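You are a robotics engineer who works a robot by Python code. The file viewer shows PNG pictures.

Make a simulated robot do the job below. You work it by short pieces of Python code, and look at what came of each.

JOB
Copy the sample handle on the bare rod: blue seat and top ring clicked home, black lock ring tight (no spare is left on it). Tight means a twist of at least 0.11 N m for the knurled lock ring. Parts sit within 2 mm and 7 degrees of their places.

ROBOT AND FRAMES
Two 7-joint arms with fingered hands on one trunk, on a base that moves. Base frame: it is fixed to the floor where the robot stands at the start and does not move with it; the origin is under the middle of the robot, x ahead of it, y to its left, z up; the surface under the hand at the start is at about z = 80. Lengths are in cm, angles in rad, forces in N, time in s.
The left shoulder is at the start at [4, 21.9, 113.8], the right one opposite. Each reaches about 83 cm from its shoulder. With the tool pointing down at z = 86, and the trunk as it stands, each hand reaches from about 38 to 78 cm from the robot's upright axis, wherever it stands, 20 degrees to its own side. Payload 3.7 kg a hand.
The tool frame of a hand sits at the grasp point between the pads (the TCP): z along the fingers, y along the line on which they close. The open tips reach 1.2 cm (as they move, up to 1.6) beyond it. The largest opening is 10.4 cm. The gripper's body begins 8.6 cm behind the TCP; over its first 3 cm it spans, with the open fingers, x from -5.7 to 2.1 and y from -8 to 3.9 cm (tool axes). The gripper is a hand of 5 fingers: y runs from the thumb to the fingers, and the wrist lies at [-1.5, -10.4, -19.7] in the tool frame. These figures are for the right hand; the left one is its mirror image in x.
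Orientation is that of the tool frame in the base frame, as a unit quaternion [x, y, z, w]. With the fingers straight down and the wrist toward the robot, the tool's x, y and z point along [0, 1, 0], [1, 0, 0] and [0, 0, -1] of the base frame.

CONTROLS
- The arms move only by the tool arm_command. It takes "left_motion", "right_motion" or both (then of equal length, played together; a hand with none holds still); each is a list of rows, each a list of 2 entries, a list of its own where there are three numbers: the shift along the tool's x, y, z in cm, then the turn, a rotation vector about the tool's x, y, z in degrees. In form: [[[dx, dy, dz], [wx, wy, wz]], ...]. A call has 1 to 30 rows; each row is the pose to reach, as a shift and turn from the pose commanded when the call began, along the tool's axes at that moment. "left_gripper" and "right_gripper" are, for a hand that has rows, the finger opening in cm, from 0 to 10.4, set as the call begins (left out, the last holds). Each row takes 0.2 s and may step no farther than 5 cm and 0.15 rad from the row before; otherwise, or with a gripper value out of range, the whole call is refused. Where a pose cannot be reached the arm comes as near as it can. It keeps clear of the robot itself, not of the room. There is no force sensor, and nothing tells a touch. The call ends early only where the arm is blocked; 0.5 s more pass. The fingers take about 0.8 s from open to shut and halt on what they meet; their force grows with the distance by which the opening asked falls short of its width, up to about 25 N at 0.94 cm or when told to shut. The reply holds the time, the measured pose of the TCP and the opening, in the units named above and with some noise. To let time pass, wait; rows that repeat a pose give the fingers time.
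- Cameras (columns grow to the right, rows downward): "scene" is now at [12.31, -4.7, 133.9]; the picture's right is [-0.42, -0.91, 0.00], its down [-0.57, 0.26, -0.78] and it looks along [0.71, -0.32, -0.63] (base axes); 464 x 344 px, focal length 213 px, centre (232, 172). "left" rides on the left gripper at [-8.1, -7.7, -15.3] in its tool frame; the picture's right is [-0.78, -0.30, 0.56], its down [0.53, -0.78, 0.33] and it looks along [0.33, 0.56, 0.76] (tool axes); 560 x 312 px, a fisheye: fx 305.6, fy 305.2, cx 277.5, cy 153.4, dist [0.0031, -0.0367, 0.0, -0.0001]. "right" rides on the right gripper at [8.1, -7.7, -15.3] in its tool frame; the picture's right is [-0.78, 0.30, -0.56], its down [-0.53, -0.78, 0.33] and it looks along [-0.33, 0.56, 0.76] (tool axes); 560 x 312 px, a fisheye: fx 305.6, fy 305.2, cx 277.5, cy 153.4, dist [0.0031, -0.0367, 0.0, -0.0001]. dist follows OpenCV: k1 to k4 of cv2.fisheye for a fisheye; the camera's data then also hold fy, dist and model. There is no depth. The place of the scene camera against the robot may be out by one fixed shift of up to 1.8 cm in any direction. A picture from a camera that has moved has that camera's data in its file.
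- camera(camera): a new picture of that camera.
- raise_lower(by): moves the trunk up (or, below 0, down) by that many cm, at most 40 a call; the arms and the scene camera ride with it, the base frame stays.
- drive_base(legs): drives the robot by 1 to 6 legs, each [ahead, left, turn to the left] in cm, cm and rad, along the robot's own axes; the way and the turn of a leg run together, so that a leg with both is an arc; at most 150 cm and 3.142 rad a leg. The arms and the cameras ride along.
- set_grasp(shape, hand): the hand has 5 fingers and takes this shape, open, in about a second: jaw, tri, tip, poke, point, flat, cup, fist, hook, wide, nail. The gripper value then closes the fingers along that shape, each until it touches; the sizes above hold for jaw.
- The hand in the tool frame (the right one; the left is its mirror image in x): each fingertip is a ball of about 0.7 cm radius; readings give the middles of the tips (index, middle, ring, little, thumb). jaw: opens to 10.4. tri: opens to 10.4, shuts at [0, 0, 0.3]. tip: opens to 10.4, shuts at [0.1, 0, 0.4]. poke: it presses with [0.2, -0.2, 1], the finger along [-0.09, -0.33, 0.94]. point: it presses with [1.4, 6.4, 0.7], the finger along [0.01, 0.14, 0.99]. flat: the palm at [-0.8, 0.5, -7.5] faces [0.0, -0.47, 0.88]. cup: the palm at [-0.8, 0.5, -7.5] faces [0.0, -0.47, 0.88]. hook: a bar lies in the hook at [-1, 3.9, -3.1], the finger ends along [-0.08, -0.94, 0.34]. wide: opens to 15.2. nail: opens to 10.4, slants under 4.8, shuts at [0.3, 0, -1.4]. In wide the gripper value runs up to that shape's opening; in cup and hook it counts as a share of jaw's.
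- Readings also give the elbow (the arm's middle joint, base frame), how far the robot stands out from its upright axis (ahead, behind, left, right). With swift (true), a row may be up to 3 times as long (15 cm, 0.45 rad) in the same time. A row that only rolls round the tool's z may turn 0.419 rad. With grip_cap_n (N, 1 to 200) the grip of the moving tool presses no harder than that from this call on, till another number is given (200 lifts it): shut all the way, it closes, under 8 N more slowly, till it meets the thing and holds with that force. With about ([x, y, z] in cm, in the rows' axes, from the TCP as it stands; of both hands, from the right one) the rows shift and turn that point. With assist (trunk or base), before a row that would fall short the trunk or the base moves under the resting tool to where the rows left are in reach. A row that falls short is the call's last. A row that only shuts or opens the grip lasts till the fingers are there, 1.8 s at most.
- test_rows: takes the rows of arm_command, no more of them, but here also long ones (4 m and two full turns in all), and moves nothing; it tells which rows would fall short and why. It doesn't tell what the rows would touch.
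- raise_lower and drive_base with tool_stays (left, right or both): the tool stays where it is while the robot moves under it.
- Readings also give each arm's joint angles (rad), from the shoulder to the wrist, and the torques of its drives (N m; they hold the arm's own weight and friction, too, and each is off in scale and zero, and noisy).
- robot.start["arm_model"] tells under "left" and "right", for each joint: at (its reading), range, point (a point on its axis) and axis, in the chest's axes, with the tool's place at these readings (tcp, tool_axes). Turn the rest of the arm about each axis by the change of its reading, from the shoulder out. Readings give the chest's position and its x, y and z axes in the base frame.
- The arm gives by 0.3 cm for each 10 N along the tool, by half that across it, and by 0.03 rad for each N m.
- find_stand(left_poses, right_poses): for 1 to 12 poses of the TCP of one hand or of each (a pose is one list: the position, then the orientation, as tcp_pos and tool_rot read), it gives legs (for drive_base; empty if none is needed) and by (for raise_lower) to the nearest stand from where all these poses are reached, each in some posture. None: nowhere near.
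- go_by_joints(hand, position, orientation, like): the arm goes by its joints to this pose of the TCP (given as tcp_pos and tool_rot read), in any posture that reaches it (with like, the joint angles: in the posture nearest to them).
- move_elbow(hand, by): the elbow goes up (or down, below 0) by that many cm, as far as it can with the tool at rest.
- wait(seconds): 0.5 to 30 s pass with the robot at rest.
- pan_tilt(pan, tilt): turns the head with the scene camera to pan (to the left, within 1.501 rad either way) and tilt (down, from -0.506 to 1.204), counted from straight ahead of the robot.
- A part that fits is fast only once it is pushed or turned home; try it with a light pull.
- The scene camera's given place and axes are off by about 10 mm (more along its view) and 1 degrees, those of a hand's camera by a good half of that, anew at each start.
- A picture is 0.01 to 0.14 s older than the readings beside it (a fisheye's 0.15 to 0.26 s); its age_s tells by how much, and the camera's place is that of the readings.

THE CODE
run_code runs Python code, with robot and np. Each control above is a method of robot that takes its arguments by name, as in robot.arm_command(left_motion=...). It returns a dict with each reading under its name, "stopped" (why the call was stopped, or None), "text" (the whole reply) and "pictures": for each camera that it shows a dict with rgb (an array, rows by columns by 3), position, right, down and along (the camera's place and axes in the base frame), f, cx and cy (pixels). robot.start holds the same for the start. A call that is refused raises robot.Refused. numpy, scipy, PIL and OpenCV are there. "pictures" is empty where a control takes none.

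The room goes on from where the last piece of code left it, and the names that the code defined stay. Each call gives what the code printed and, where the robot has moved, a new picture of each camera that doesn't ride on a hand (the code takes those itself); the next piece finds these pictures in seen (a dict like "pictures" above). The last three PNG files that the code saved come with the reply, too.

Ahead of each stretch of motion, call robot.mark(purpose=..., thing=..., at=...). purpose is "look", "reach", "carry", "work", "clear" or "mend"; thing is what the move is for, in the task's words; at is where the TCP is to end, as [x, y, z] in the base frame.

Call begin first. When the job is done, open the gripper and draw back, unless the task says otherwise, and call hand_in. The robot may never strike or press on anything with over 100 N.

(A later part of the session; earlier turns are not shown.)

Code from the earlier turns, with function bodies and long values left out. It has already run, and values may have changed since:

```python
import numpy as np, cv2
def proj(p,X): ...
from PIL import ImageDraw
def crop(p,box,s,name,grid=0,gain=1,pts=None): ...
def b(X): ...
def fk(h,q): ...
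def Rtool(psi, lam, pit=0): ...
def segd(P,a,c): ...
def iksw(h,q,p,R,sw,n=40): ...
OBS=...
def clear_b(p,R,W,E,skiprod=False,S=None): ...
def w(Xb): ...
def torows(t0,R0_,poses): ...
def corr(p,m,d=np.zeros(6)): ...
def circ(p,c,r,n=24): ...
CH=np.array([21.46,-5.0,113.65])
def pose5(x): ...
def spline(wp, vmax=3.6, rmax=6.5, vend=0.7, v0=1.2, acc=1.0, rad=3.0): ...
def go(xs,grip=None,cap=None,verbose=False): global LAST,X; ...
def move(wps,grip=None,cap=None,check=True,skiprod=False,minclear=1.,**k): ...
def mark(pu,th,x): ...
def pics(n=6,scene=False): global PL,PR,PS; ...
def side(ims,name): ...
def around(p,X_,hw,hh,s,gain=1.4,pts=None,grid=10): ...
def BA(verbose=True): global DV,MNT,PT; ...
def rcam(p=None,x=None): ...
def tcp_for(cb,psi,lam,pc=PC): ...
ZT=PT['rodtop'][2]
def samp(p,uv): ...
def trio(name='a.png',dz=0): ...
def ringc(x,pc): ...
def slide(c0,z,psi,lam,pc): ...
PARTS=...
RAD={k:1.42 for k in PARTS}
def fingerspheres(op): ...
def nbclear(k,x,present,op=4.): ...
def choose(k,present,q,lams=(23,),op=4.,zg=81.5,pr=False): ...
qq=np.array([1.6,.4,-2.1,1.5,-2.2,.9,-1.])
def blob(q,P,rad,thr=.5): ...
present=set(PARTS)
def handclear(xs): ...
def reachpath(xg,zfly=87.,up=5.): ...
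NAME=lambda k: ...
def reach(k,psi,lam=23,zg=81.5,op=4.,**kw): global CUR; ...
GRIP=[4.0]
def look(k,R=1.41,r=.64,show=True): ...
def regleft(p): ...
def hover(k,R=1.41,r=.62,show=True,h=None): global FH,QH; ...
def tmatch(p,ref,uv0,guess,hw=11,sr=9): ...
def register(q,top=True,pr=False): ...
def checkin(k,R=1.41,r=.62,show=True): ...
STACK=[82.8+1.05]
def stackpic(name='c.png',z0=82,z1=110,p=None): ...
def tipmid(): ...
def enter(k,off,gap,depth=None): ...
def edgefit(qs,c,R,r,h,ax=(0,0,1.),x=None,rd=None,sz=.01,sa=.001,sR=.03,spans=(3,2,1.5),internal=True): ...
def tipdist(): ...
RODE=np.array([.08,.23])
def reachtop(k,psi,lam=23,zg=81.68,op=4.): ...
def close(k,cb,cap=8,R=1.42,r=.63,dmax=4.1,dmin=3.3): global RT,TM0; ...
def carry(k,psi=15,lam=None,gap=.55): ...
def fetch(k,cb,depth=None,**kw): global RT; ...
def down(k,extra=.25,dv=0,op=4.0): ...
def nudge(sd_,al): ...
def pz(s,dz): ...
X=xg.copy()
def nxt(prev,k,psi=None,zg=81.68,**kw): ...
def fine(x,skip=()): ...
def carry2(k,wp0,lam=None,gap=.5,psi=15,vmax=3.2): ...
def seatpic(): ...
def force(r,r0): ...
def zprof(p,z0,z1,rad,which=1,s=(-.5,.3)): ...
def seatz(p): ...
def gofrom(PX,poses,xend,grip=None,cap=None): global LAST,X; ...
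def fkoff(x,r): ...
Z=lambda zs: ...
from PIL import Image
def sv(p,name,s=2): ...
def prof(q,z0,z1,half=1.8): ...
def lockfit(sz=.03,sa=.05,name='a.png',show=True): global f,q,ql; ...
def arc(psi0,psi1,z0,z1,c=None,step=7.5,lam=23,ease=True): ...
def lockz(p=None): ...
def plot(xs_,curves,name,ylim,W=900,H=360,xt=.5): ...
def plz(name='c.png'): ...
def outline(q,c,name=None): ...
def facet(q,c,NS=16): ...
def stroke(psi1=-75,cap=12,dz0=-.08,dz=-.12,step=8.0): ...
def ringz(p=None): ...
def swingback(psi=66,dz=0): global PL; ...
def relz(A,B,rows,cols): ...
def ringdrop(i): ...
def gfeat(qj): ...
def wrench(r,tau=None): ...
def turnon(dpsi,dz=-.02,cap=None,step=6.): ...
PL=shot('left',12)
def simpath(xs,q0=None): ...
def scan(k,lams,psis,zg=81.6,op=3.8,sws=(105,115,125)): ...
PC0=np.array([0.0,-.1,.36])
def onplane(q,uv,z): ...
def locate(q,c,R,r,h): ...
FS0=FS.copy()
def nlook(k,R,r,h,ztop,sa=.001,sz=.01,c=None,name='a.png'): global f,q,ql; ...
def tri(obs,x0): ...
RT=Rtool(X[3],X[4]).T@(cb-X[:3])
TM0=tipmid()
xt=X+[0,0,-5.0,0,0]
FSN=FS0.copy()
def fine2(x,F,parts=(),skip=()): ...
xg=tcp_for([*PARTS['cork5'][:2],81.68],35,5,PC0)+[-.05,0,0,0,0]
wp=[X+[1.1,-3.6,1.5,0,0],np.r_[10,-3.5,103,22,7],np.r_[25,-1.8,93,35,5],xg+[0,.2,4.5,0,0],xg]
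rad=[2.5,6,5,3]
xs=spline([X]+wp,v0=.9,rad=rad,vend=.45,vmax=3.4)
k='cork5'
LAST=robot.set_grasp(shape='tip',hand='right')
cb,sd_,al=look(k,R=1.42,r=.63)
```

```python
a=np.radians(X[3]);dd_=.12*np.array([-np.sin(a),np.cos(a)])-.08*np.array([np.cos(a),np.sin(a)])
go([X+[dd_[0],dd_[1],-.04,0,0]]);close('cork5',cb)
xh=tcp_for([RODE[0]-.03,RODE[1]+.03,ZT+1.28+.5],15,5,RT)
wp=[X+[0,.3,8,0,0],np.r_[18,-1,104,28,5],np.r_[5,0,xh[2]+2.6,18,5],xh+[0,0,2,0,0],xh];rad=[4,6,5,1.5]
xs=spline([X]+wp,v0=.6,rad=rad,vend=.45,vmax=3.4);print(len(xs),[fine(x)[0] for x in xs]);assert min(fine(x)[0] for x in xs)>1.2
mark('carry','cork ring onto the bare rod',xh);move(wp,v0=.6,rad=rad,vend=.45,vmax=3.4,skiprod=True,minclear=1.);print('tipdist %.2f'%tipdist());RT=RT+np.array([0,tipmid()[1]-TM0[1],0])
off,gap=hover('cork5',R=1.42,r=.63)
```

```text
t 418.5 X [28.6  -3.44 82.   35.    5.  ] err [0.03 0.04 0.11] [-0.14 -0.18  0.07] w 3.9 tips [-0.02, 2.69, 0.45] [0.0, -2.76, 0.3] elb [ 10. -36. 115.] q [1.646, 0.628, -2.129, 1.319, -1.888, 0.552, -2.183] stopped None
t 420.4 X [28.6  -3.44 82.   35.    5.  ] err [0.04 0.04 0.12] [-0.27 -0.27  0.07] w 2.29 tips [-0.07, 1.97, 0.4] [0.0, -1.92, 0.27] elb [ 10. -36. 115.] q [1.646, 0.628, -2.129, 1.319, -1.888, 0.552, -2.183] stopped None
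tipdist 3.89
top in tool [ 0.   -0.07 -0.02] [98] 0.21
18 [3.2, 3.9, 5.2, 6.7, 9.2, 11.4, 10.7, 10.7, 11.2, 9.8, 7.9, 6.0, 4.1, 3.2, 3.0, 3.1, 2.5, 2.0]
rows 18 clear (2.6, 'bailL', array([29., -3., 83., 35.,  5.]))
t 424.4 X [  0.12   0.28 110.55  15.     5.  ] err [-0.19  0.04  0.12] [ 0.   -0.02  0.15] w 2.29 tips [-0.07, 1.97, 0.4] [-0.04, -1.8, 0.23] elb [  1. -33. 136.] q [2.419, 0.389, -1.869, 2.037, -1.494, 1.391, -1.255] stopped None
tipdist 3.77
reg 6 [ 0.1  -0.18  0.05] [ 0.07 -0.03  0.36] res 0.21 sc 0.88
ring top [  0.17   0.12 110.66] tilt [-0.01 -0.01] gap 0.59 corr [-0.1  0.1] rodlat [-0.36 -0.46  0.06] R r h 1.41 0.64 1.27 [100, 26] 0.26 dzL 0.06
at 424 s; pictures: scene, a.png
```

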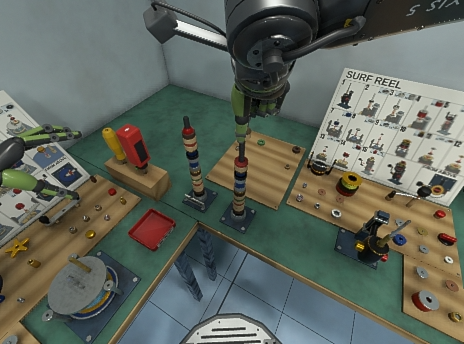

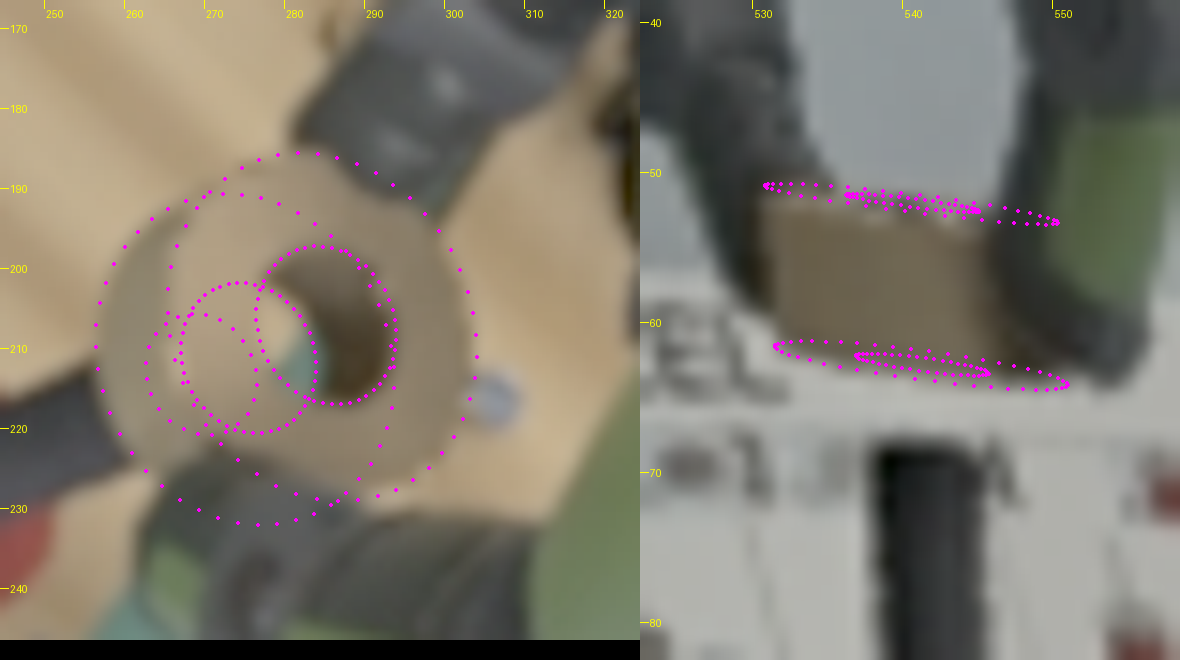

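```python
enter('cork5',np.array([-.11,.11]),gap-.05);f=checkin('cork5');print('tipdist %.2f'%tipdist(),wrench(LAST))
```

```text
t 425.7 X [  0.01   0.39 109.11  15.     5.  ] err [-0.08 -0.07  0.08] [0.05 0.08 0.31] w 2.29 tips [-0.07, 1.97, 0.4] [-0.04, -1.8, 0.23] elb [  1. -32. 135.] q [2.396, 0.377, -1.883, 2.058, -1.525, 1.377, -1.218] stopped None
reg 6 [ 0.03 -0.25 -0.09] [ 0.28 -0.05  0.31] res 0.10 sc 0.82
ring top [  0.03   0.15 109.05] tilt [0.   0.01] [92] 0.28
tipdist 3.77 F [ 2.2  2.4 -3.1]  twist(cw) -0.147 +- 0.047
at 426 s; pictures: scene, b.png
```

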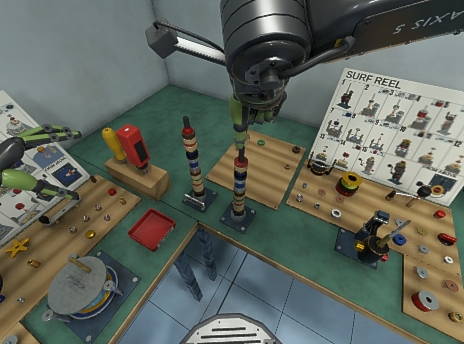

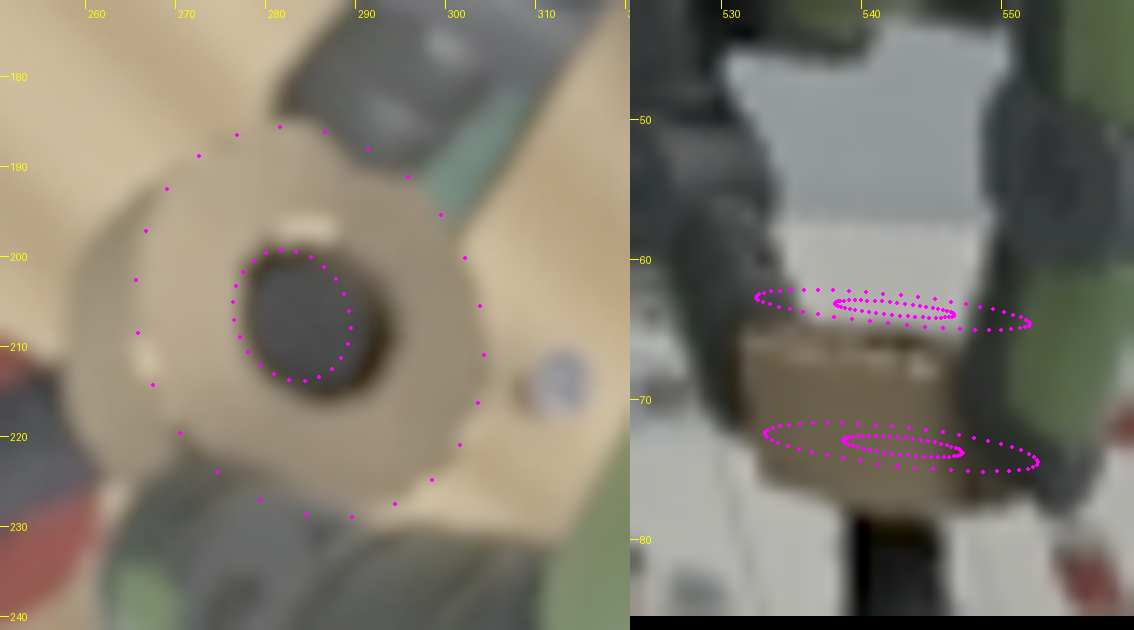

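```python
xt=X+[.03,.03,-3.9,0,0];mark('carry','cork ring down the rod',xt);move([xt],skiprod=True,vmax=2.0,v0=.6,acc=.6,vend=.45)
mark('clear','cork ring',X);go([X],grip=4.0);GRIP[0]=4.0;STACK[0]=104.0
OBS['stack2']=((.1,.28,94),(.1,.28,102.8),1.45)
pics(5);stackpic('b.png',97,109)
for lam in(15,23):
    o=[]
    for psi in range(10,71,10):
        x=tcp_for([*PARTS['brown1'][:2],81.68],psi,lam,PC0);o.append((psi,fine2(x,FS0,present-{'brown1'})))
    print(lam,o)
xg=tcp_for([*PARTS['brown1'][:2],81.68],40,20,PC0)+[-.12,0,-.03,0,0]
wp=[X+[1.5,-3.2,2.,0,0],np.r_[8,-2.5,103,22,10],np.r_[14.5,4,93,38,19],xg+[0,0,4.5,0,0],xg];rad=[2.5,6,5,3]
xs=spline([X]+wp,v0=.9,rad=rad,vend=.45,vmax=3.4);print(len(xs),[fine2(x,FS0,present-{'brown1'}) for x in xs]);print(simpath(xs))
```

```text
rows 5 clear (5.8, 'stack2', array([  0.,   0., 105.,  15.,   5.]))
t 426.9 X [  0.04   0.42 105.21  15.     5.  ] err [-0.07  0.07  0.14] [0.05 0.08 0.31] w 2.3 tips [-0.07, 1.97, 0.4] [-0.04, -1.8, 0.23] elb [  2. -31. 134.] q [2.334, 0.36, -1.93, 2.115, -1.623, 1.34, -1.122] stopped None
t 428.2 X [  0.04   0.42 105.21  15.     5.  ] err [-0.06  0.1   0.16] [ 0.11 -0.07  0.3 ] w 3.96 tips [0.03, 2.71, 0.41] [0.07, -2.83, 0.32] elb [  2. -31. 134.] q [2.334, 0.361, -1.93, 2.117, -1.625, 1.34, -1.121] stopped None
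15 [(10, (-0.3, 'stack2')), (20, (0.5, 'top')), (30, (0.4, 'top')), (40, (0.5, 'top')), (50, (0.7, 'top')), (60, (1.1, 'top')), (70, (1.5, 'top'))]
23 [(10, (0.7, 'top')), (20, (0.5, 'top')), (30, (0.4, 'top')), (40, (0.5, 'top')), (50, (0.7, 'top')), (60, (1.1, 'top')), (70, (1.5, 'top'))]
15 [(1.5, 'rod'), (2.1, 'rod'), (2.4, 'stack2'), (3.0, 'stack2'), (3.9, 'stack2'), (4.7, 'stack2'), (4.4, 'rod'), (3.6, 'rod'), (3.6, 'rod'), (4.2, 'rod'), (4.5, 'stack2'), (3.3, 'top'), (1.5, 'top'), (0.6, 'top'), (0.3, 'top')]
('ikerr 0.000 minq6 0.47 margin 0.36 maxdq 0.11', array([ 1.62,  0.51, -2.11,  1.54, -2.16,  0.47, -1.67]), (np.float64(3.0), 'rod'))
at 428 s; pictures: scene, b.png
```

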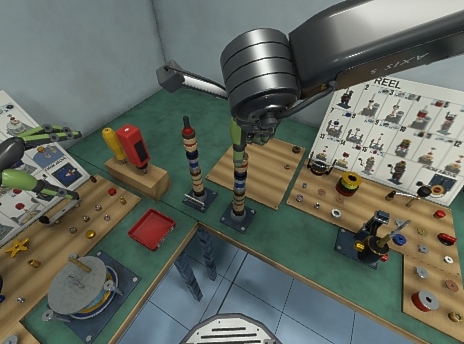

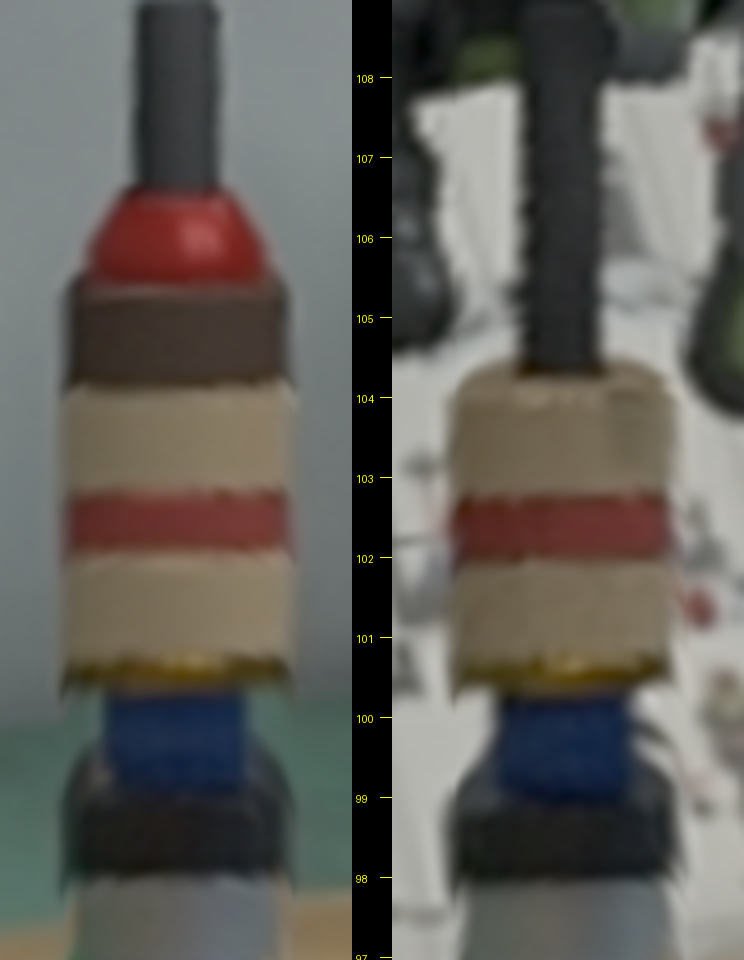

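```python
k='brown1';CUR=k;xg=tcp_for([*PARTS['brown1'][:2],81.68],57,18,PC0)+[-.15,0.02,-.03,0,0]
wp=[X+[1.5,-3.2,2.,0,0],np.r_[8,-2.5,103,28,10],np.r_[14.5,4,93,52,17],xg+[0,0,4.5,0,0],xg];rad=[2.5,6,5,3]
xs=spline([X]+wp,v0=.9,rad=rad,vend=.45,vmax=3.4);cl=[fine2(x,FS0,present-{'brown1'}) for x in xs];print(len(xs),cl);sp_=simpath(xs);print(sp_)
assert min(c[0] for c in cl)>.6 and float(sp_[0].split()[3])>.2
mark('reach','brown ring',xg);move(wp,v0=.9,rad=rad,vend=.45,vmax=3.4,minclear=.3)
cb,sd_,al=look(k,R=1.42,r=.63)
```

```text
17 [(1.5, 'rod'), (2.1, 'rod'), (2.6, 'rod'), (2.8, 'stack2'), (3.7, 'stack2'), (4.5, 'stack2'), (5.4, 'stack2'), (4.6, 'rod'), (3.8, 'rod'), (3.7, 'rod'), (4.0, 'rod'), (4.7, 'rod'), (4.6, 'stack2'), (3.2, 'top'), (1.7, 'top'), (1.0, 'top'), (0.8, 'top')]
('ikerr 0.000 minq6 0.40 margin 0.35 maxdq 0.17', array([ 1.58,  0.51, -2.05,  1.41, -1.55,  0.4 , -2.55]), (np.float64(3.2), 'rod'))
rows 17 clear (2.2, 'rod', array([  1.,  -1., 106.,  15.,   5.]))
t 432.0 X [14.78  7.06 81.99 57.   18.  ] err [0.06 0.12 0.09] [-0.41  0.09 -0.05] w 3.98 tips [0.03, 2.71, 0.41] [0.07, -2.83, 0.32] elb [ 10. -32. 113.] q [1.593, 0.51, -2.051, 1.422, -1.56, 0.412, -2.531] stopped None
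seen [14.67  6.91 82.02] map [14.79  7.01 82.02] left of pinch -0.09 along -0.09 R r h 1.40 0.62 1.25 [106] 0.36
at 432 s; pictures: scene, a.png
```

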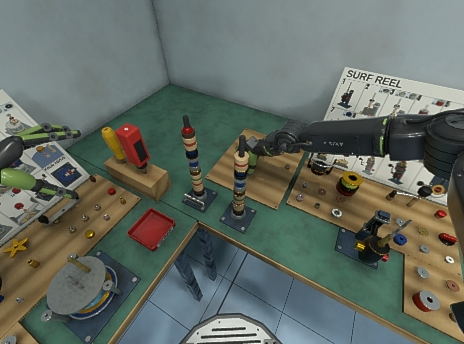

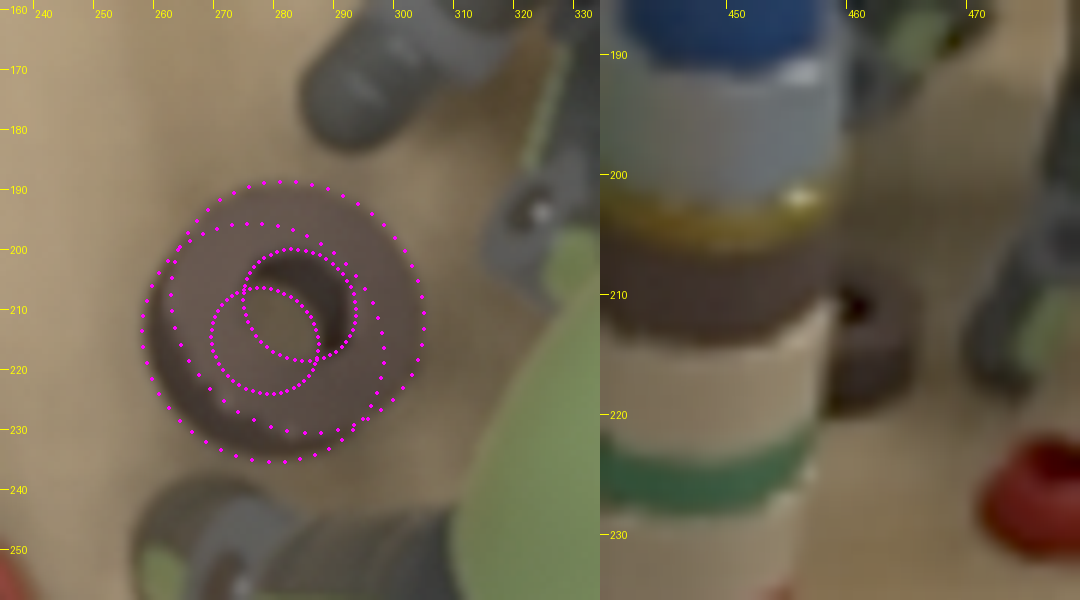

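```python
close('brown1',cb);carry('brown1',gap=.5);print('tipdist %.2f'%tipdist());RT=RT+np.array([0,tipmid()[1]-TM0[1],0]);off,gap=hover('brown1',R=1.42,r=.63)
```

```text
t 433.9 X [14.78  7.06 81.99 57.   18.  ] err [0.05 0.11 0.14] [-0.41  0.09 -0.05] w 2.5 tips [0.12, 1.72, 0.4] [-0.04, -1.96, 0.18] elb [ 10. -32. 113.] q [1.595, 0.51, -2.051, 1.426, -1.562, 0.412, -2.527] stopped None
tipdist 3.69
top in tool [-0.03 -0.15 -0.04] [81] 0.2
carry clear 3.4
rows 17 clear (4.3, 'stack2', array([14.,  7., 88., 55., 18.]))
t 437.7 X [  0.19   0.33 110.54  15.    18.  ] err [-0.1   0.05  0.2 ] [-0.14 -0.3   0.25] w 2.36 tips [0.03, 1.7, 0.4] [0.23, -2.0, 0.27] elb [  1. -37. 136.] q [2.475, 0.506, -1.946, 2.166, -1.588, 1.18, -1.101] stopped None
tipdist 3.71
reg 7 [ 0.1  -0.04  0.18] [-0.38 -0.15  0.44] res 0.42 sc 0.99
ring top [  0.1    0.22 110.79] tilt [-0.05 -0.02] gap 0.73 corr [-0.07 -0.01] rodlat [-0.36   nan  0.06] R r h 1.41 0.63 1.27 [84, 19] 0.31 dzL 0.13
at 438 s; pictures: scene, a.png
```

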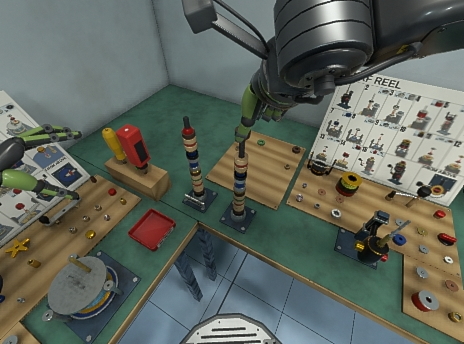

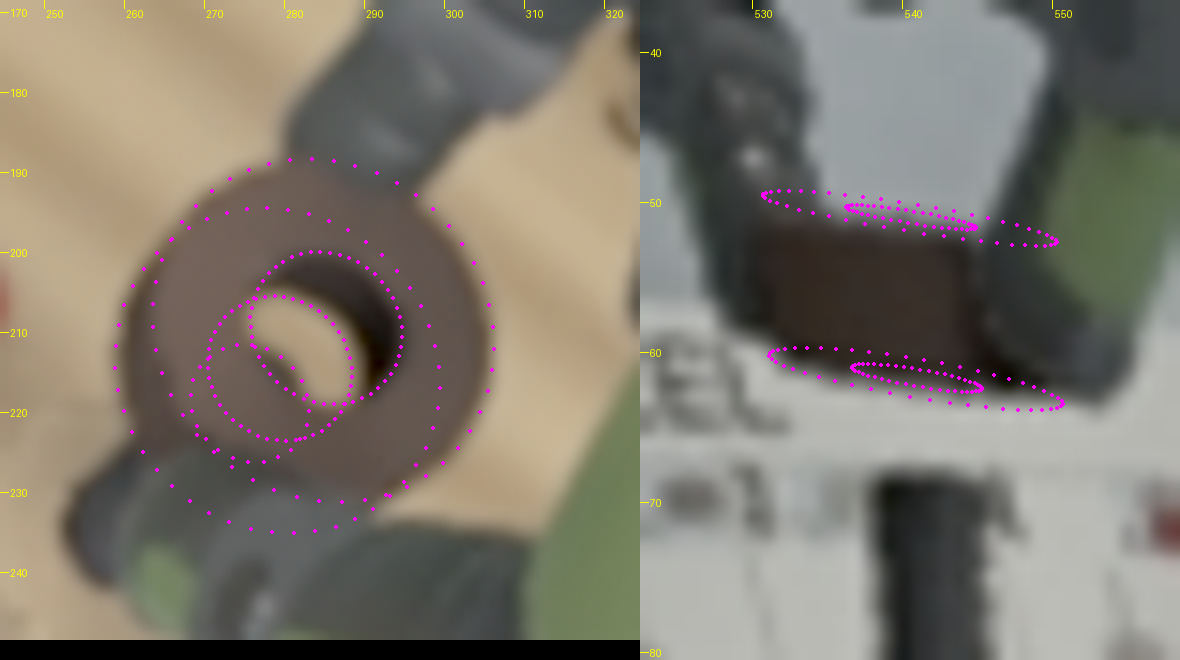

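```python
enter('brown1',np.array([-.08,-.02]),gap-.05);f=checkin('brown1');print('tipdist %.2f'%tipdist(),wrench(LAST))
```

```text
t 438.9 X [  0.11   0.31 108.97  15.    18.  ] err [0.03 0.02 0.21] [-0.28 -0.37  0.24] w 2.18 tips [0.03, 1.7, 0.4] [0.13, -2.05, 0.31] elb [  1. -36. 135.] q [2.449, 0.499, -1.965, 2.196, -1.639, 1.166, -1.054] stopped None
reg 7 [ 0.09 -0.01  0.01] [-0.39 -0.19  0.33] res 0.17 sc 0.97
ring top [  0.04   0.24 109.01] tilt [-0.02  0.01] [80] 0.11
tipdist 3.75 F [-0.4  0.1 -1.6]  twist(cw) -0.021 +- 0.052
at 439 s; pictures: scene, b.png
```

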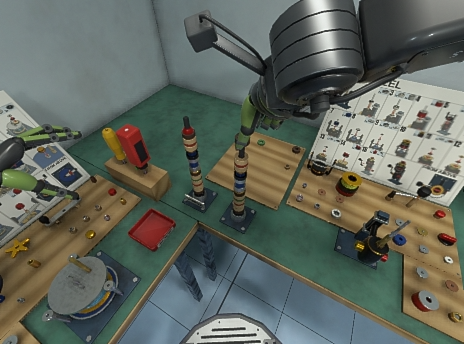

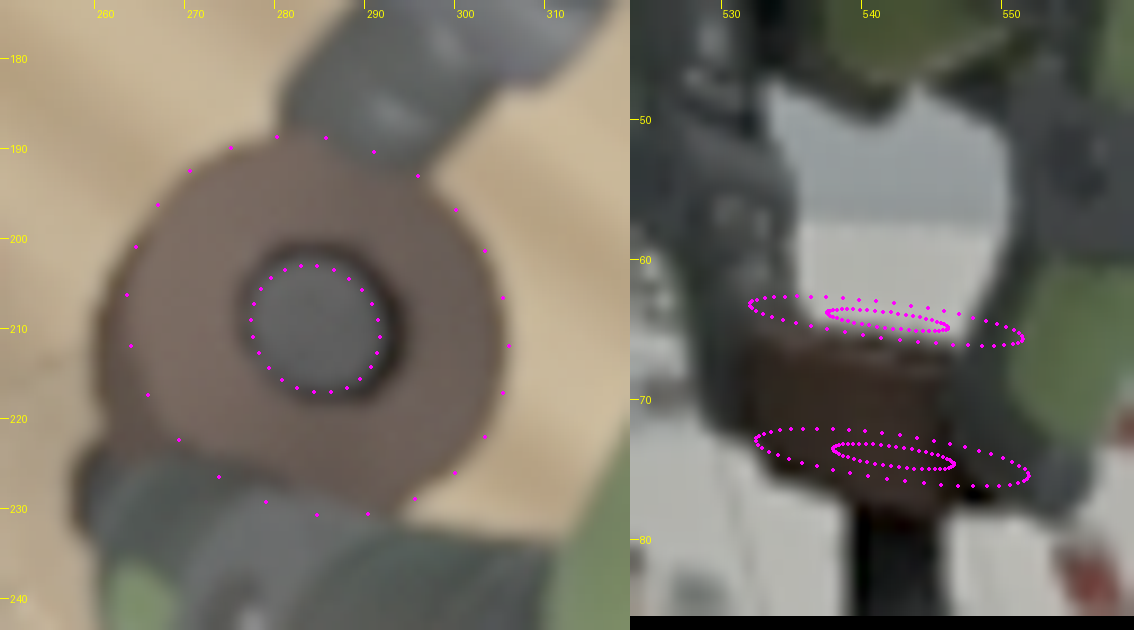

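```python
xt=X+[.02,.0,0,0,0];xt[2]=105.4;mark('carry','brown ring down the rod',xt);move([xt],skiprod=True,vmax=2.0,v0=.6,acc=.6,vend=.45)
mark('clear','brown ring',X);go([X],grip=4.0);GRIP[0]=4.0;STACK[0]=105.28
OBS['stack2']=((.1,.28,94),(.1,.28,104.1),1.45)
pics(12);stackpic('b.png',97,109);q=rcam();ql=corr(PL,MNT['left'],DV['L2'])
def plane(q,ax_,z0,z1,half=2,res=.02):
    dn=q['position']-ax_;dn[2]=0;dn/=np.linalg.norm(dn);s_=np.cross([0,0,1],dn);zs=np.arange(z0,z1,res);ss=np.arange(-half,half+.001,res)
    G=np.array([[[*(ax_[:2]+s_[:2]*s),z] for s in ss] for z in zs[::-1]]);return samp(q,proj(q,G.reshape(-1,3))).reshape(len(zs),len(ss),3)
I=plane(ql,PT['samtop'],104.5,107.5,res=.005);im=Image.fromarray((255*(np.clip(I,0,255)/255)**(1/1.5)).astype(np.uint8));d=ImageDraw.Draw(im)
for z in np.arange(104.5,107.5,.25): y=(107.5-z)/.005;d.line([0,y,20,y],fill='yellow');d.text((22,y-5),'%.2f'%z,fill='yellow')
for s in np.arange(-2,2,.25): x=(s+2)/.005;d.line([x,0,x,15],fill='yellow');d.text((x-8,16),'%.2f'%s,fill='yellow')
side([im,around(q,w(PARTS['top']),18,18,16,1.6)],'a.png')
```

```text
rows 4 clear (4.6, 'stack2', array([  0.,   0., 105.,  15.,  18.]))
t 440.2 X [  0.13   0.31 105.4   15.    18.  ] err [-0.05 -0.02  0.25] [-0.18 -0.41  0.23] w 2.17 tips [-0.03, 1.75, 0.45] [0.13, -2.05, 0.31] elb [  2. -35. 135.] q [2.4, 0.476, -2.021, 2.246, -1.754, 1.133, -0.949] stopped None
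t 441.5 X [  0.13   0.31 105.4   15.    18.  ] err [-0.06 -0.02  0.24] [-0.28 -0.37  0.24] w 3.99 tips [0.01, 2.73, 0.43] [0.01, -2.77, 0.34] elb [  2. -35. 134.] q [2.4, 0.475, -2.019, 2.244, -1.754, 1.133, -0.951] stopped None
at 441 s; pictures: scene, b.png, a.png
```

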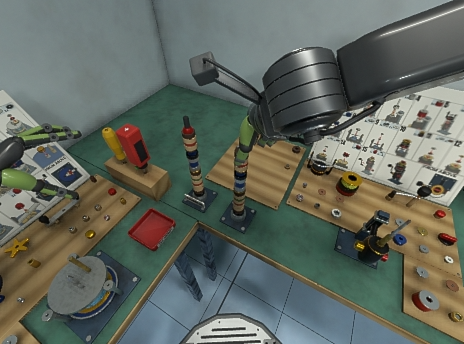

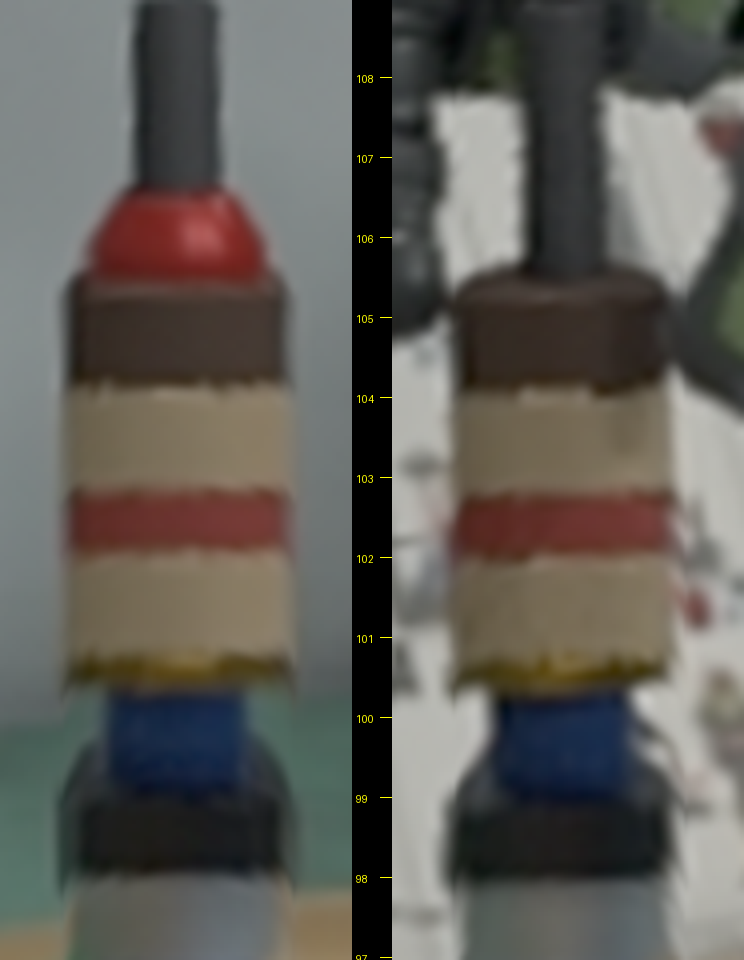

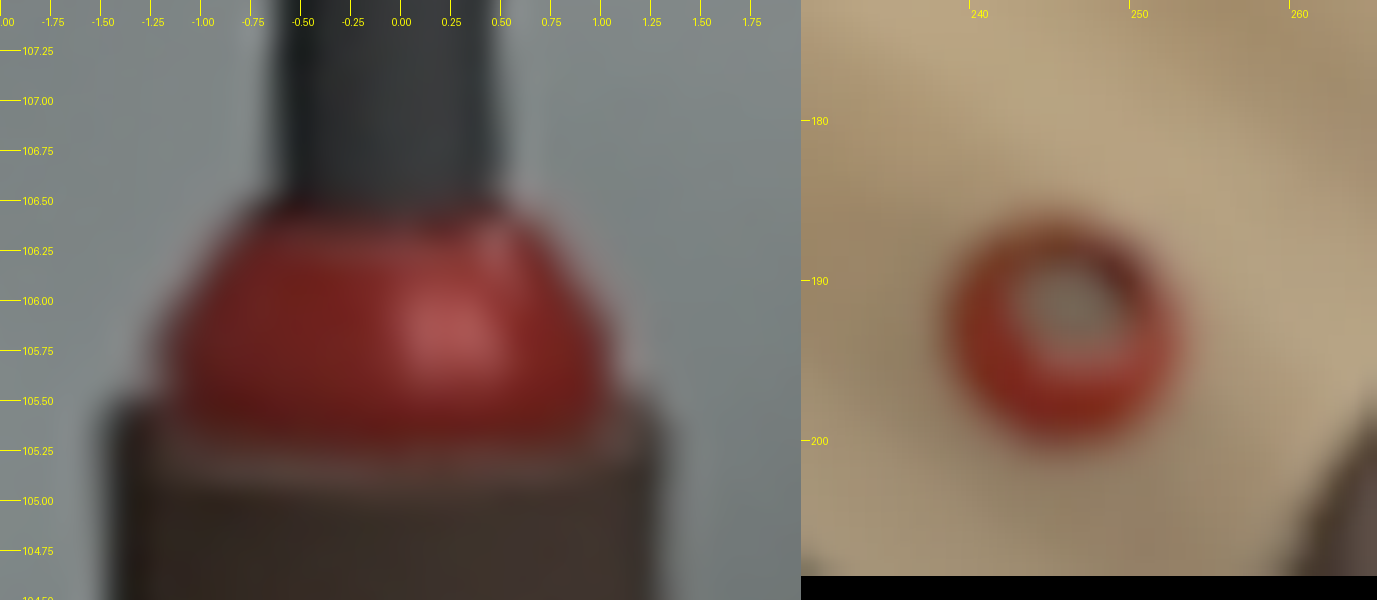

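```python
PT_=np.array([.25,-.1,-1.8]);PARTS['top']=np.array([10.3,4.47,81.8])
for lam in(-10,-5,0,5,10,15,20,25):
    o=[]
    for psi in range(-130,111,5):
        x=tcp_for(PARTS['top'],psi,lam,PT_);c=fine2(x,FSN)
        if c[0]<1.3: continue
        p,R=pose5(x);best=None
        for sw in(75,90,105,115,125,135,150):
            q1,e,m=iksw('right',qq,p-CH,R,np.radians(sw));pts=fk('right',q1)[2]+CH
            cc=clear_b(x[:3],Rtool(psi,lam),b(pts[5]),b(pts[3]),False,b(pts[1]))
            if e<.01 and m.min()>.04 and cc[0]>.8 and(best is None or min(cc[0],2.5)+m.min()>best[0]): best=(min(cc[0],2.5)+m.min(),float(cc[0]),cc[1],sw,round(float(m.min()),2))
        if best: o.append((psi,c,best[1:]))
    print(lam,o)
```

```text
-10 []
-5 []
0 []
5 []
10 []
15 []
20 [(70, (1.7, 'stack2'), (1.7, 'stack2', 105, 0.04))]
25 [(60, (1.8, 'stack2'), (1.8, 'stack2', 105, 0.41)), (65, (2.5, 'stack2'), (2.5, 'stack2', 105, 0.1))]
at 441 s; pictures: none, as the robot has not moved
```

```python
seed=np.array([1.7,.0,-1.9,1.3,-1.3,1.3,.3])
for lam in(0,8):
    for psi in range(-130,-29,10):
        x=tcp_for(PARTS['top'],psi,lam,PT_);c=fine2(x,FSN);p,R=pose5(x);o=[]
        for sw in(90,105,120,135):
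            q1,e,m=iksw('right',seed,p-CH,R,np.radians(sw));pts=fk('right',q1)[2]+CH
            cc=clear_b(x[:3],Rtool(psi,lam),b(pts[5]),b(pts[3]),False,b(pts[1]));o.append((sw,round(float(e),2),float(cc[0]),cc[1],round(float(m.min()),2),int(m.argmin())+1))
        print(lam,psi,c,o)
```

```text
0 -130 (4.5, 'stack') [(90, 1.81, 0.2, 'stack2', -0.46, 3), (105, 3.09, 0.6, 'stack2', 0.12, 6), (120, 1.55, 0.4, 'stack2', -0.76, 3), (135, 2.2, -2.1, 'rod', -1.64, 3)]
0 -120 (4.0, 'stack') [(90, 0.91, -3.5, 'stack2', 0.02, 6), (105, 1.07, -3.0, 'stack2', -0.01, 3), (120, 0.03, -4.1, 'stack2', 0.07, 2), (135, 2.24, -1.2, 'stack2', -1.68, 3)]
0 -110 (3.4, 'stack') [(90, 2.52, -3.4, 'stack2', -1.19, 3), (105, 3.01, -0.9, 'stack2', -2.08, 3), (120, 2.36, -1.3, 'stack2', -1.63, 3), (135, 0.01, -5.2, 'stack2', -0.31, 3)]
0 -100 (3.0, 'stack') [(90, 0.0, -4.2, 'stack2', 0.04, 6), (105, 0.0, -4.3, 'stack2', 0.08, 6), (120, 0.0, -4.4, 'stack2', 0.1, 2), (135, 0.0, -4.4, 'stack2', 0.07, 2)]
0 -90 (2.3, 'sample') [(90, 0.0, -3.6, 'stack2', 0.04, 6), (105, 0.0, -3.6, 'stack2', 0.11, 6), (120, 0.0, -3.6, 'stack2', 0.17, 2), (135, 0.0, -3.6, 'stack2', 0.12, 2)]
0 -80 (0.5, 'sample') [(90, 0.0, -3.4, 'stack2', 0.05, 6), (105, 0.0, -3.5, 'stack2', 0.14, 6), (120, 0.0, -3.5, 'stack2', 0.21, 2), (135, 0.0, -3.6, 'rod', 0.15, 2)]
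0 -70 (-1.3, 'sample') [(90, 0.0, -3.3, 'stack2', 0.06, 6), (105, 0.0, -3.2, 'stack2', 0.17, 6), (120, 0.0, -3.2, 'stack2', 0.25, 2), (135, 0.0, -3.9, 'rod', 0.18, 2)]
0 -60 (-2.7, 'sample') [(90, 0.0, -3.7, 'stack2', 0.08, 6), (105, 0.0, -3.8, 'stack2', 0.21, 6), (120, 0.0, -3.7, 'stack2', 0.29, 2), (135, 0.0, -3.8, 'rod', 0.2, 3)]
0 -50 (-3.4, 'sample') [(90, 0.0, -3.7, 'stack2', 0.11, 6), (105, 0.0, -3.8, 'stack2', 0.25, 6), (120, 0.0, -3.9, 'stack2', 0.33, 2), (135, 0.0, -4.3, 'rod', 0.2, 3)]
0 -40 (-2.7, 'sample') [(90, 0.0, -4.6, 'stack2', 0.15, 6), (105, 0.0, -4.5, 'stack2', 0.29, 6), (120, 0.0, -4.6, 'stack2', 0.37, 2), (135, 0.0, -4.4, 'rod', 0.21, 3)]
0 -30 (-1.3, 'sample') [(90, 0.0, -4.5, 'stack2', 0.2, 6), (105, 0.0, -4.5, 'stack2', 0.34, 6), (120, 0.0, -4.9, 'stack2', 0.41, 3), (135, 0.0, -4.9, 'rod', 0.2, 3)]
8 -130 (4.4, 'stack') [(90, 0.05, -4.6, 'stack2', 0.06, 6), (105, 2.92, -3.4, 'stack2', -0.12, 4), (120, 2.17, -4.8, 'rod', -1.31, 3), (135, 1.41, -1.8, 'rod', -0.79, 3)]
8 -120 (3.9, 'stack') [(90, 2.22, -3.3, 'stack2', -0.87, 3), (105, 2.35, -4.4, 'stack2', -0.53, 3), (120, 0.57, -4.9, 'stack2', -0.08, 4), (135, 1.9, -3.6, 'rod', -1.51, 3)]
8 -110 (3.1, 'stack') [(90, 0.0, -6.2, 'stack2', 0.02, 2), (105, 0.0, -6.2, 'stack2', 0.02, 2), (120, 0.0, -6.2, 'stack2', 0.01, 2), (135, 0.0, -6.2, 'stack2', -0.0, 2)]
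8 -100 (1.8, 'sample') [(90, 0.0, -4.3, 'stack2', 0.04, 6), (105, 0.0, -4.3, 'stack2', 0.1, 6), (120, 0.0, -4.4, 'stack2', 0.14, 2), (135, 0.0, -4.3, 'stack2', 0.09, 2)]
8 -90 (-0.1, 'sample') [(90, 0.0, -4.1, 'stack2', 0.04, 6), (105, 0.0, -4.2, 'stack2', 0.13, 6), (120, 0.0, -4.2, 'stack2', 0.19, 2), (135, 0.0, -4.2, 'rod', 0.13, 2)]
8 -80 (-2.0, 'sample') [(90, 0.0, -3.8, 'stack2', 0.06, 6), (105, 0.0, -3.8, 'stack2', 0.17, 6), (120, 0.0, -3.8, 'stack2', 0.23, 2), (135, 0.0, -4.5, 'rod', 0.17, 2)]
8 -70 (-3.6, 'sample') [(90, 0.0, -4.3, 'stack2', 0.08, 6), (105, 0.0, -4.3, 'stack2', 0.2, 6), (120, 0.0, -4.3, 'stack2', 0.28, 2), (135, 0.0, -4.4, 'rod', 0.2, 3)]
8 -60 (-4.0, 'sample') [(90, 0.0, -4.3, 'sample', 0.1, 6), (105, 0.0, -4.4, 'stack2', 0.24, 6), (120, 0.0, -4.5, 'stack2', 0.32, 2), (135, 0.0, -4.8, 'rod', 0.2, 3)]
8 -50 (-2.8, 'sample') [(90, 0.0, -5.1, 'stack2', 0.14, 6), (105, 0.0, -5.1, 'stack2', 0.28, 6), (120, 0.0, -5.1, 'stack2', 0.36, 2), (135, 0.0, -4.8, 'rod', 0.2, 3)]
8 -40 (-1.0, 'sample') [(90, 0.0, -5.1, 'stack2', 0.19, 6), (105, 0.0, -4.9, 'stack2', 0.33, 6), (120, 0.0, -5.5, 'stack2', 0.4, 3), (135, 0.0, -5.4, 'rod', 0.2, 3)]
8 -30 (-0.5, 'stack2') [(90, 0.0, -5.9, 'stack2', 0.24, 6), (105, 0.0, -6.0, 'stack2', 0.39, 6), (120, 0.0, -6.1, 'stack2', 0.4, 3), (135, 0.0, -5.8, 'stack2', 0.2, 3)]
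at 441 s; pictures: none, as the robot has not moved
```

```python
PT_=np.array([.25,-.1,-1.45])   # ring axis at ball-centre height
for psi,lam in((64,23),(62,24),(66,21)):
    xg=tcp_for([*PARTS['top'][:2],81.45],psi,lam,PT_)+[-.1,-.03,0,0,0];xh=xg+[0,0,1.1,0,0]
    wp=[X+[1.6,-3.2,1.5,0,0],np.r_[9,-1.5,103,36,20],xg+[1.2,-.3,12,-3,0],xh];rad=[2.5,6,5]
    xs=spline([X]+wp,v0=.9,rad=rad,vend=.45,vmax=3.2);print(psi,lam,np.round(xg,2),len(xs),[fine2(x,FSN)[0] for x in xs]);print(simpath(xs+0),simpath(np.vstack([xs,xg]))[2])
    print(robot.test_rows(right_motion=torows(*pose5(X),[pose5(x) for x in xs]+[pose5(xg)]))['text'][:60])
```

```text
64 23 [ 9.94  4.68 80.02 64.   23.  ] 17 [1.3, 2.2, 2.6, 3.0, 3.7, 4.4, 5.0, 5.3, 5.1, 4.0, 3.4, 3.2, 2.4, 2.1, 2.0, 1.9, 1.8]
('ikerr 0.000 minq6 0.33 margin 0.23 maxdq 0.20', array([ 1.57,  0.59, -2.07,  1.55, -1.37,  0.33, -2.78]), (np.float64(1.8), 'stack2')) (np.float64(1.8), 'stack2')
every row is in reach
right fingertips at the last pose, as 
62 24 [ 9.93  4.7  80.02 62.   24.  ] 17 [1.3, 2.2, 2.6, 2.9, 3.7, 4.4, 4.9, 5.3, 5.1, 4.0, 3.4, 3.3, 2.4, 2.1, 2.0, 1.9, 1.9]
('ikerr 0.000 minq6 0.31 margin 0.24 maxdq 0.19', array([ 1.58,  0.59, -2.09,  1.56, -1.41,  0.31, -2.69]), (np.float64(1.9), 'stack2')) (np.float64(1.9), 'stack2')
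every row is in reach
right fingertips at the last pose, as 
66 21 [ 9.98  4.65 80.01 66.   21.  ] 17 [1.3, 2.2, 2.6, 3.0, 3.8, 4.5, 5.1, 5.4, 5.0, 3.9, 3.1, 3.0, 2.1, 1.8, 1.7, 1.6, 1.5]
('ikerr 0.000 minq6 0.35 margin 0.20 maxdq 0.20', array([ 1.58,  0.58, -2.07,  1.55, -1.38,  0.35, -2.81]), (np.float64(1.5), 'stack2')) (np.float64(1.5), 'stack2')
every row is in reach
right fingertips at the last pose, as
at 441 s; pictures: scene
```

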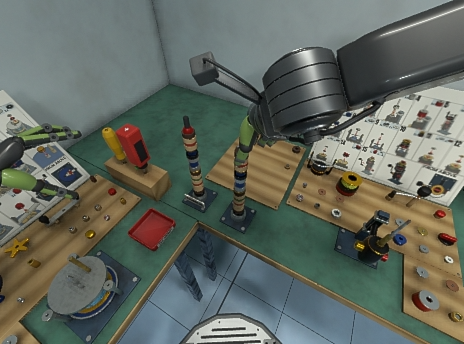

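```python
k='top';CUR=k;xg=tcp_for([*PARTS['top'][:2],81.45],63,23.5,PT_)+[-.05,-.03,0,0,0];xh=xg+[0,0,1.0,0,0]
wp=[X+[1.6,-3.2,1.5,0,0],np.r_[9,-1.5,103,36,20],xg+[1.2,-.3,12,-3,0],xh];rad=[2.5,6,5]
mark('reach','red top ring',xg);LAST=robot.set_grasp(shape='nail',hand='right');print(LAST['right_fingertips'],LAST['stopped'])
go([X+[.5,-1,.3,0,0]],grip=None) if False else None
xs=spline([X]+wp,v0=.9,rad=rad,vend=.45,vmax=3.2)
go(xs[:4]);go(xs[4:],grip=3.3);GRIP[0]=3.3
pics(8);q=rcam();q['isright']=True;ql=corr(PL,MNT['left'],DV['L2'])
side([crop(q,(235,140,365,290),5,None,10,1.7,circ(q,w([*PARTS['top'][:2],81.2]),1.13)),around(ql,w(PARTS['top']+[0,0,1]),35,25,12,1.7)],'a.png');print(wrench(LAST))
```

```text
[[0.02, 5.58, 0.37], [-0.91, -0.39, -4.66], [-2.49, -0.67, -5.51], [-3.77, -0.79, -6.27], [-0.08, -5.88, 0.23]] None
t 443.8 X [  5.46  -2.17 104.9   25.78  19.03] err [-0.16  0.05  0.27] [-0.08 -0.09  0.04] w 9.72 tips [-0.05, 5.75, 0.39] [-0.08, -5.88, 0.23] elb [  4. -42. 130.] q [2.335, 0.733, -2.08, 2.204, -1.796, 0.969, -1.361] stopped None
t 447.1 X [ 9.98  4.69 81.02 63.   23.5 ] err [ 0.11 -0.09  0.14] [-0.14  0.01  0.21] w 3.21 tips [0.23, 2.34, -1.32] [0.2, -2.47, -1.49] elb [ 10. -34. 112.] q [1.573, 0.602, -2.066, 1.562, -1.396, 0.332, -2.735] stopped None
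F [ 0.4  0.9 -0.3]  twist(cw) 0.025 +- 0.062
at 447 s; pictures: scene, a.png
```

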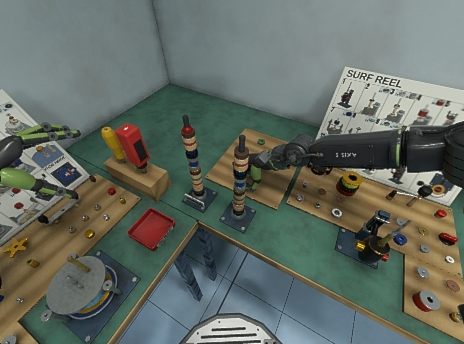

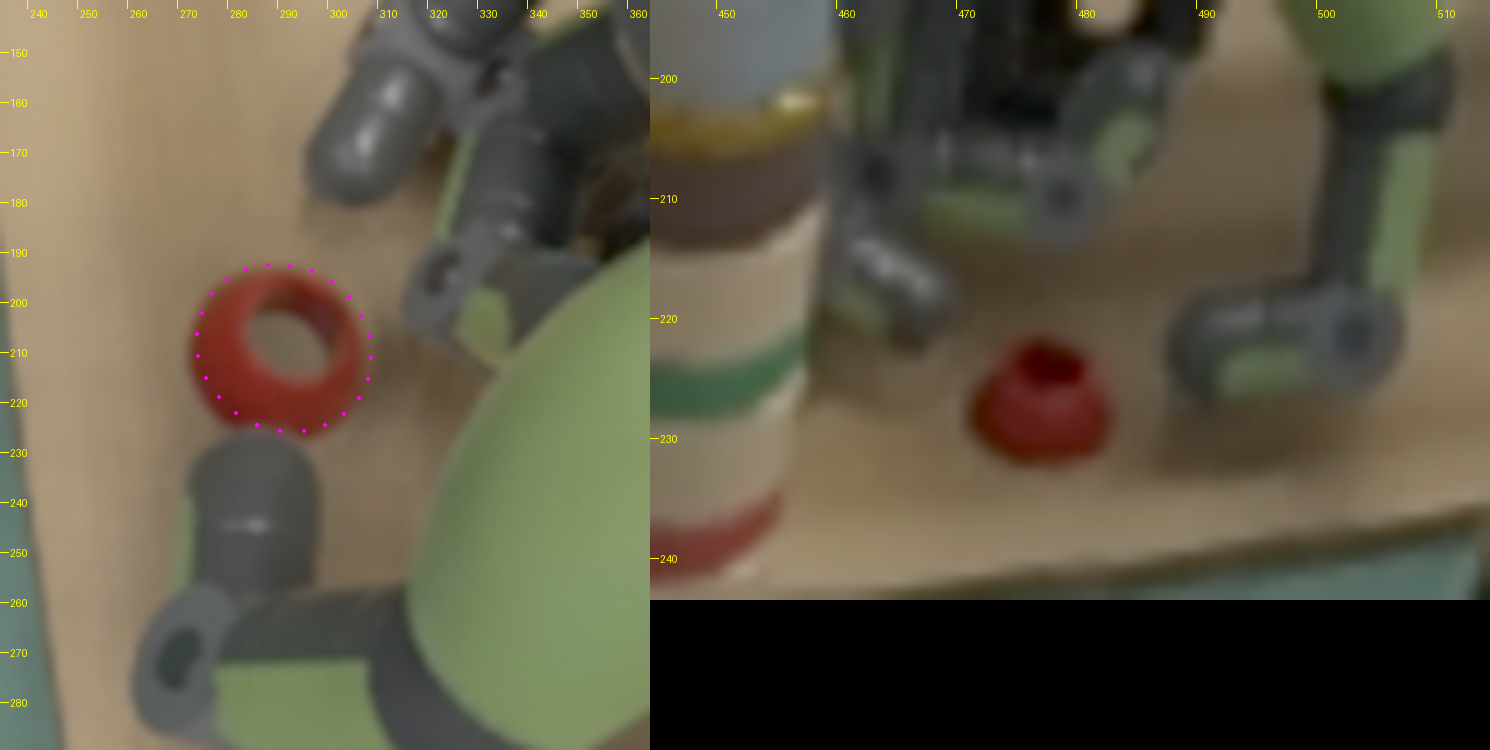

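```python
def dome(q,c,sz=.01,sa=.001,x=None):
    return edgefit([q],w(c),1.13,.02,.45,x=X,rd=LAST,sz=sz,sa=sa,sR=.01,spans=(3,2,1.5),internal=False)
f=dome(q,np.r_[PARTS['top'][:2],81.12]);cb=b(f['c']);Rt=Rtool(X[3],X[4]);a=np.radians(X[3])
d=cb-(X[:3]+Rt@np.array([.24,-.1,-1.4]));print(cb,f['R'],f['n'],f['med'],'left %.2f along %.2f'%(d[:2]@[-np.sin(a),np.cos(a)],d[:2]@[np.cos(a),np.sin(a)]))
around(q,f['c'],30,30,10,1.7,np.vstack([circ(q,f['c'],f['R']),circ(q,f['c']+[0,0,.6],.62)])).save('a.png')
assert np.hypot(*d[:2])<.35
F1=LAST;x1=X+[d[0],d[1],0,0,0]
go([np.r_[x1[:2],80.6,x1[3:]],np.r_[x1[:2],80.2,x1[3:]],np.r_[x1[:2],79.9,x1[3:]],np.r_[x1[:2],79.75,x1[3:]]]);print(force(LAST,F1),wrench(LAST))
pics(8);q=rcam();q['isright']=True;ql=corr(PL,MNT['left'],DV['L2'])
side([crop(q,(235,140,365,290),5,None,10,1.7,None),around(ql,w(PARTS['top']+[0,0,.3]),35,25,12,1.7)],'b.png')
```

```text
[10.26  4.47 81.12] 1.125907391527768 [37] 0.33210140478306455 left -0.01 along 0.03
t 448.2 X [10.01  4.71 79.75 63.   23.5 ] err [0.15 0.11 0.41] [ 0.07 -0.07  0.01] w 3.24 tips [0.24, 2.25, -1.33] [0.22, -2.52, -1.52] elb [ 10. -34. 112.] q [1.545, 0.593, -2.061, 1.541, -1.4, 0.319, -2.747] stopped None
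[-0.41 -0.68 -2.13] F [ 0.3  0.6 -2.8]  twist(cw) 0.030 +- 0.062
at 448 s; pictures: scene, a.png, b.png
```

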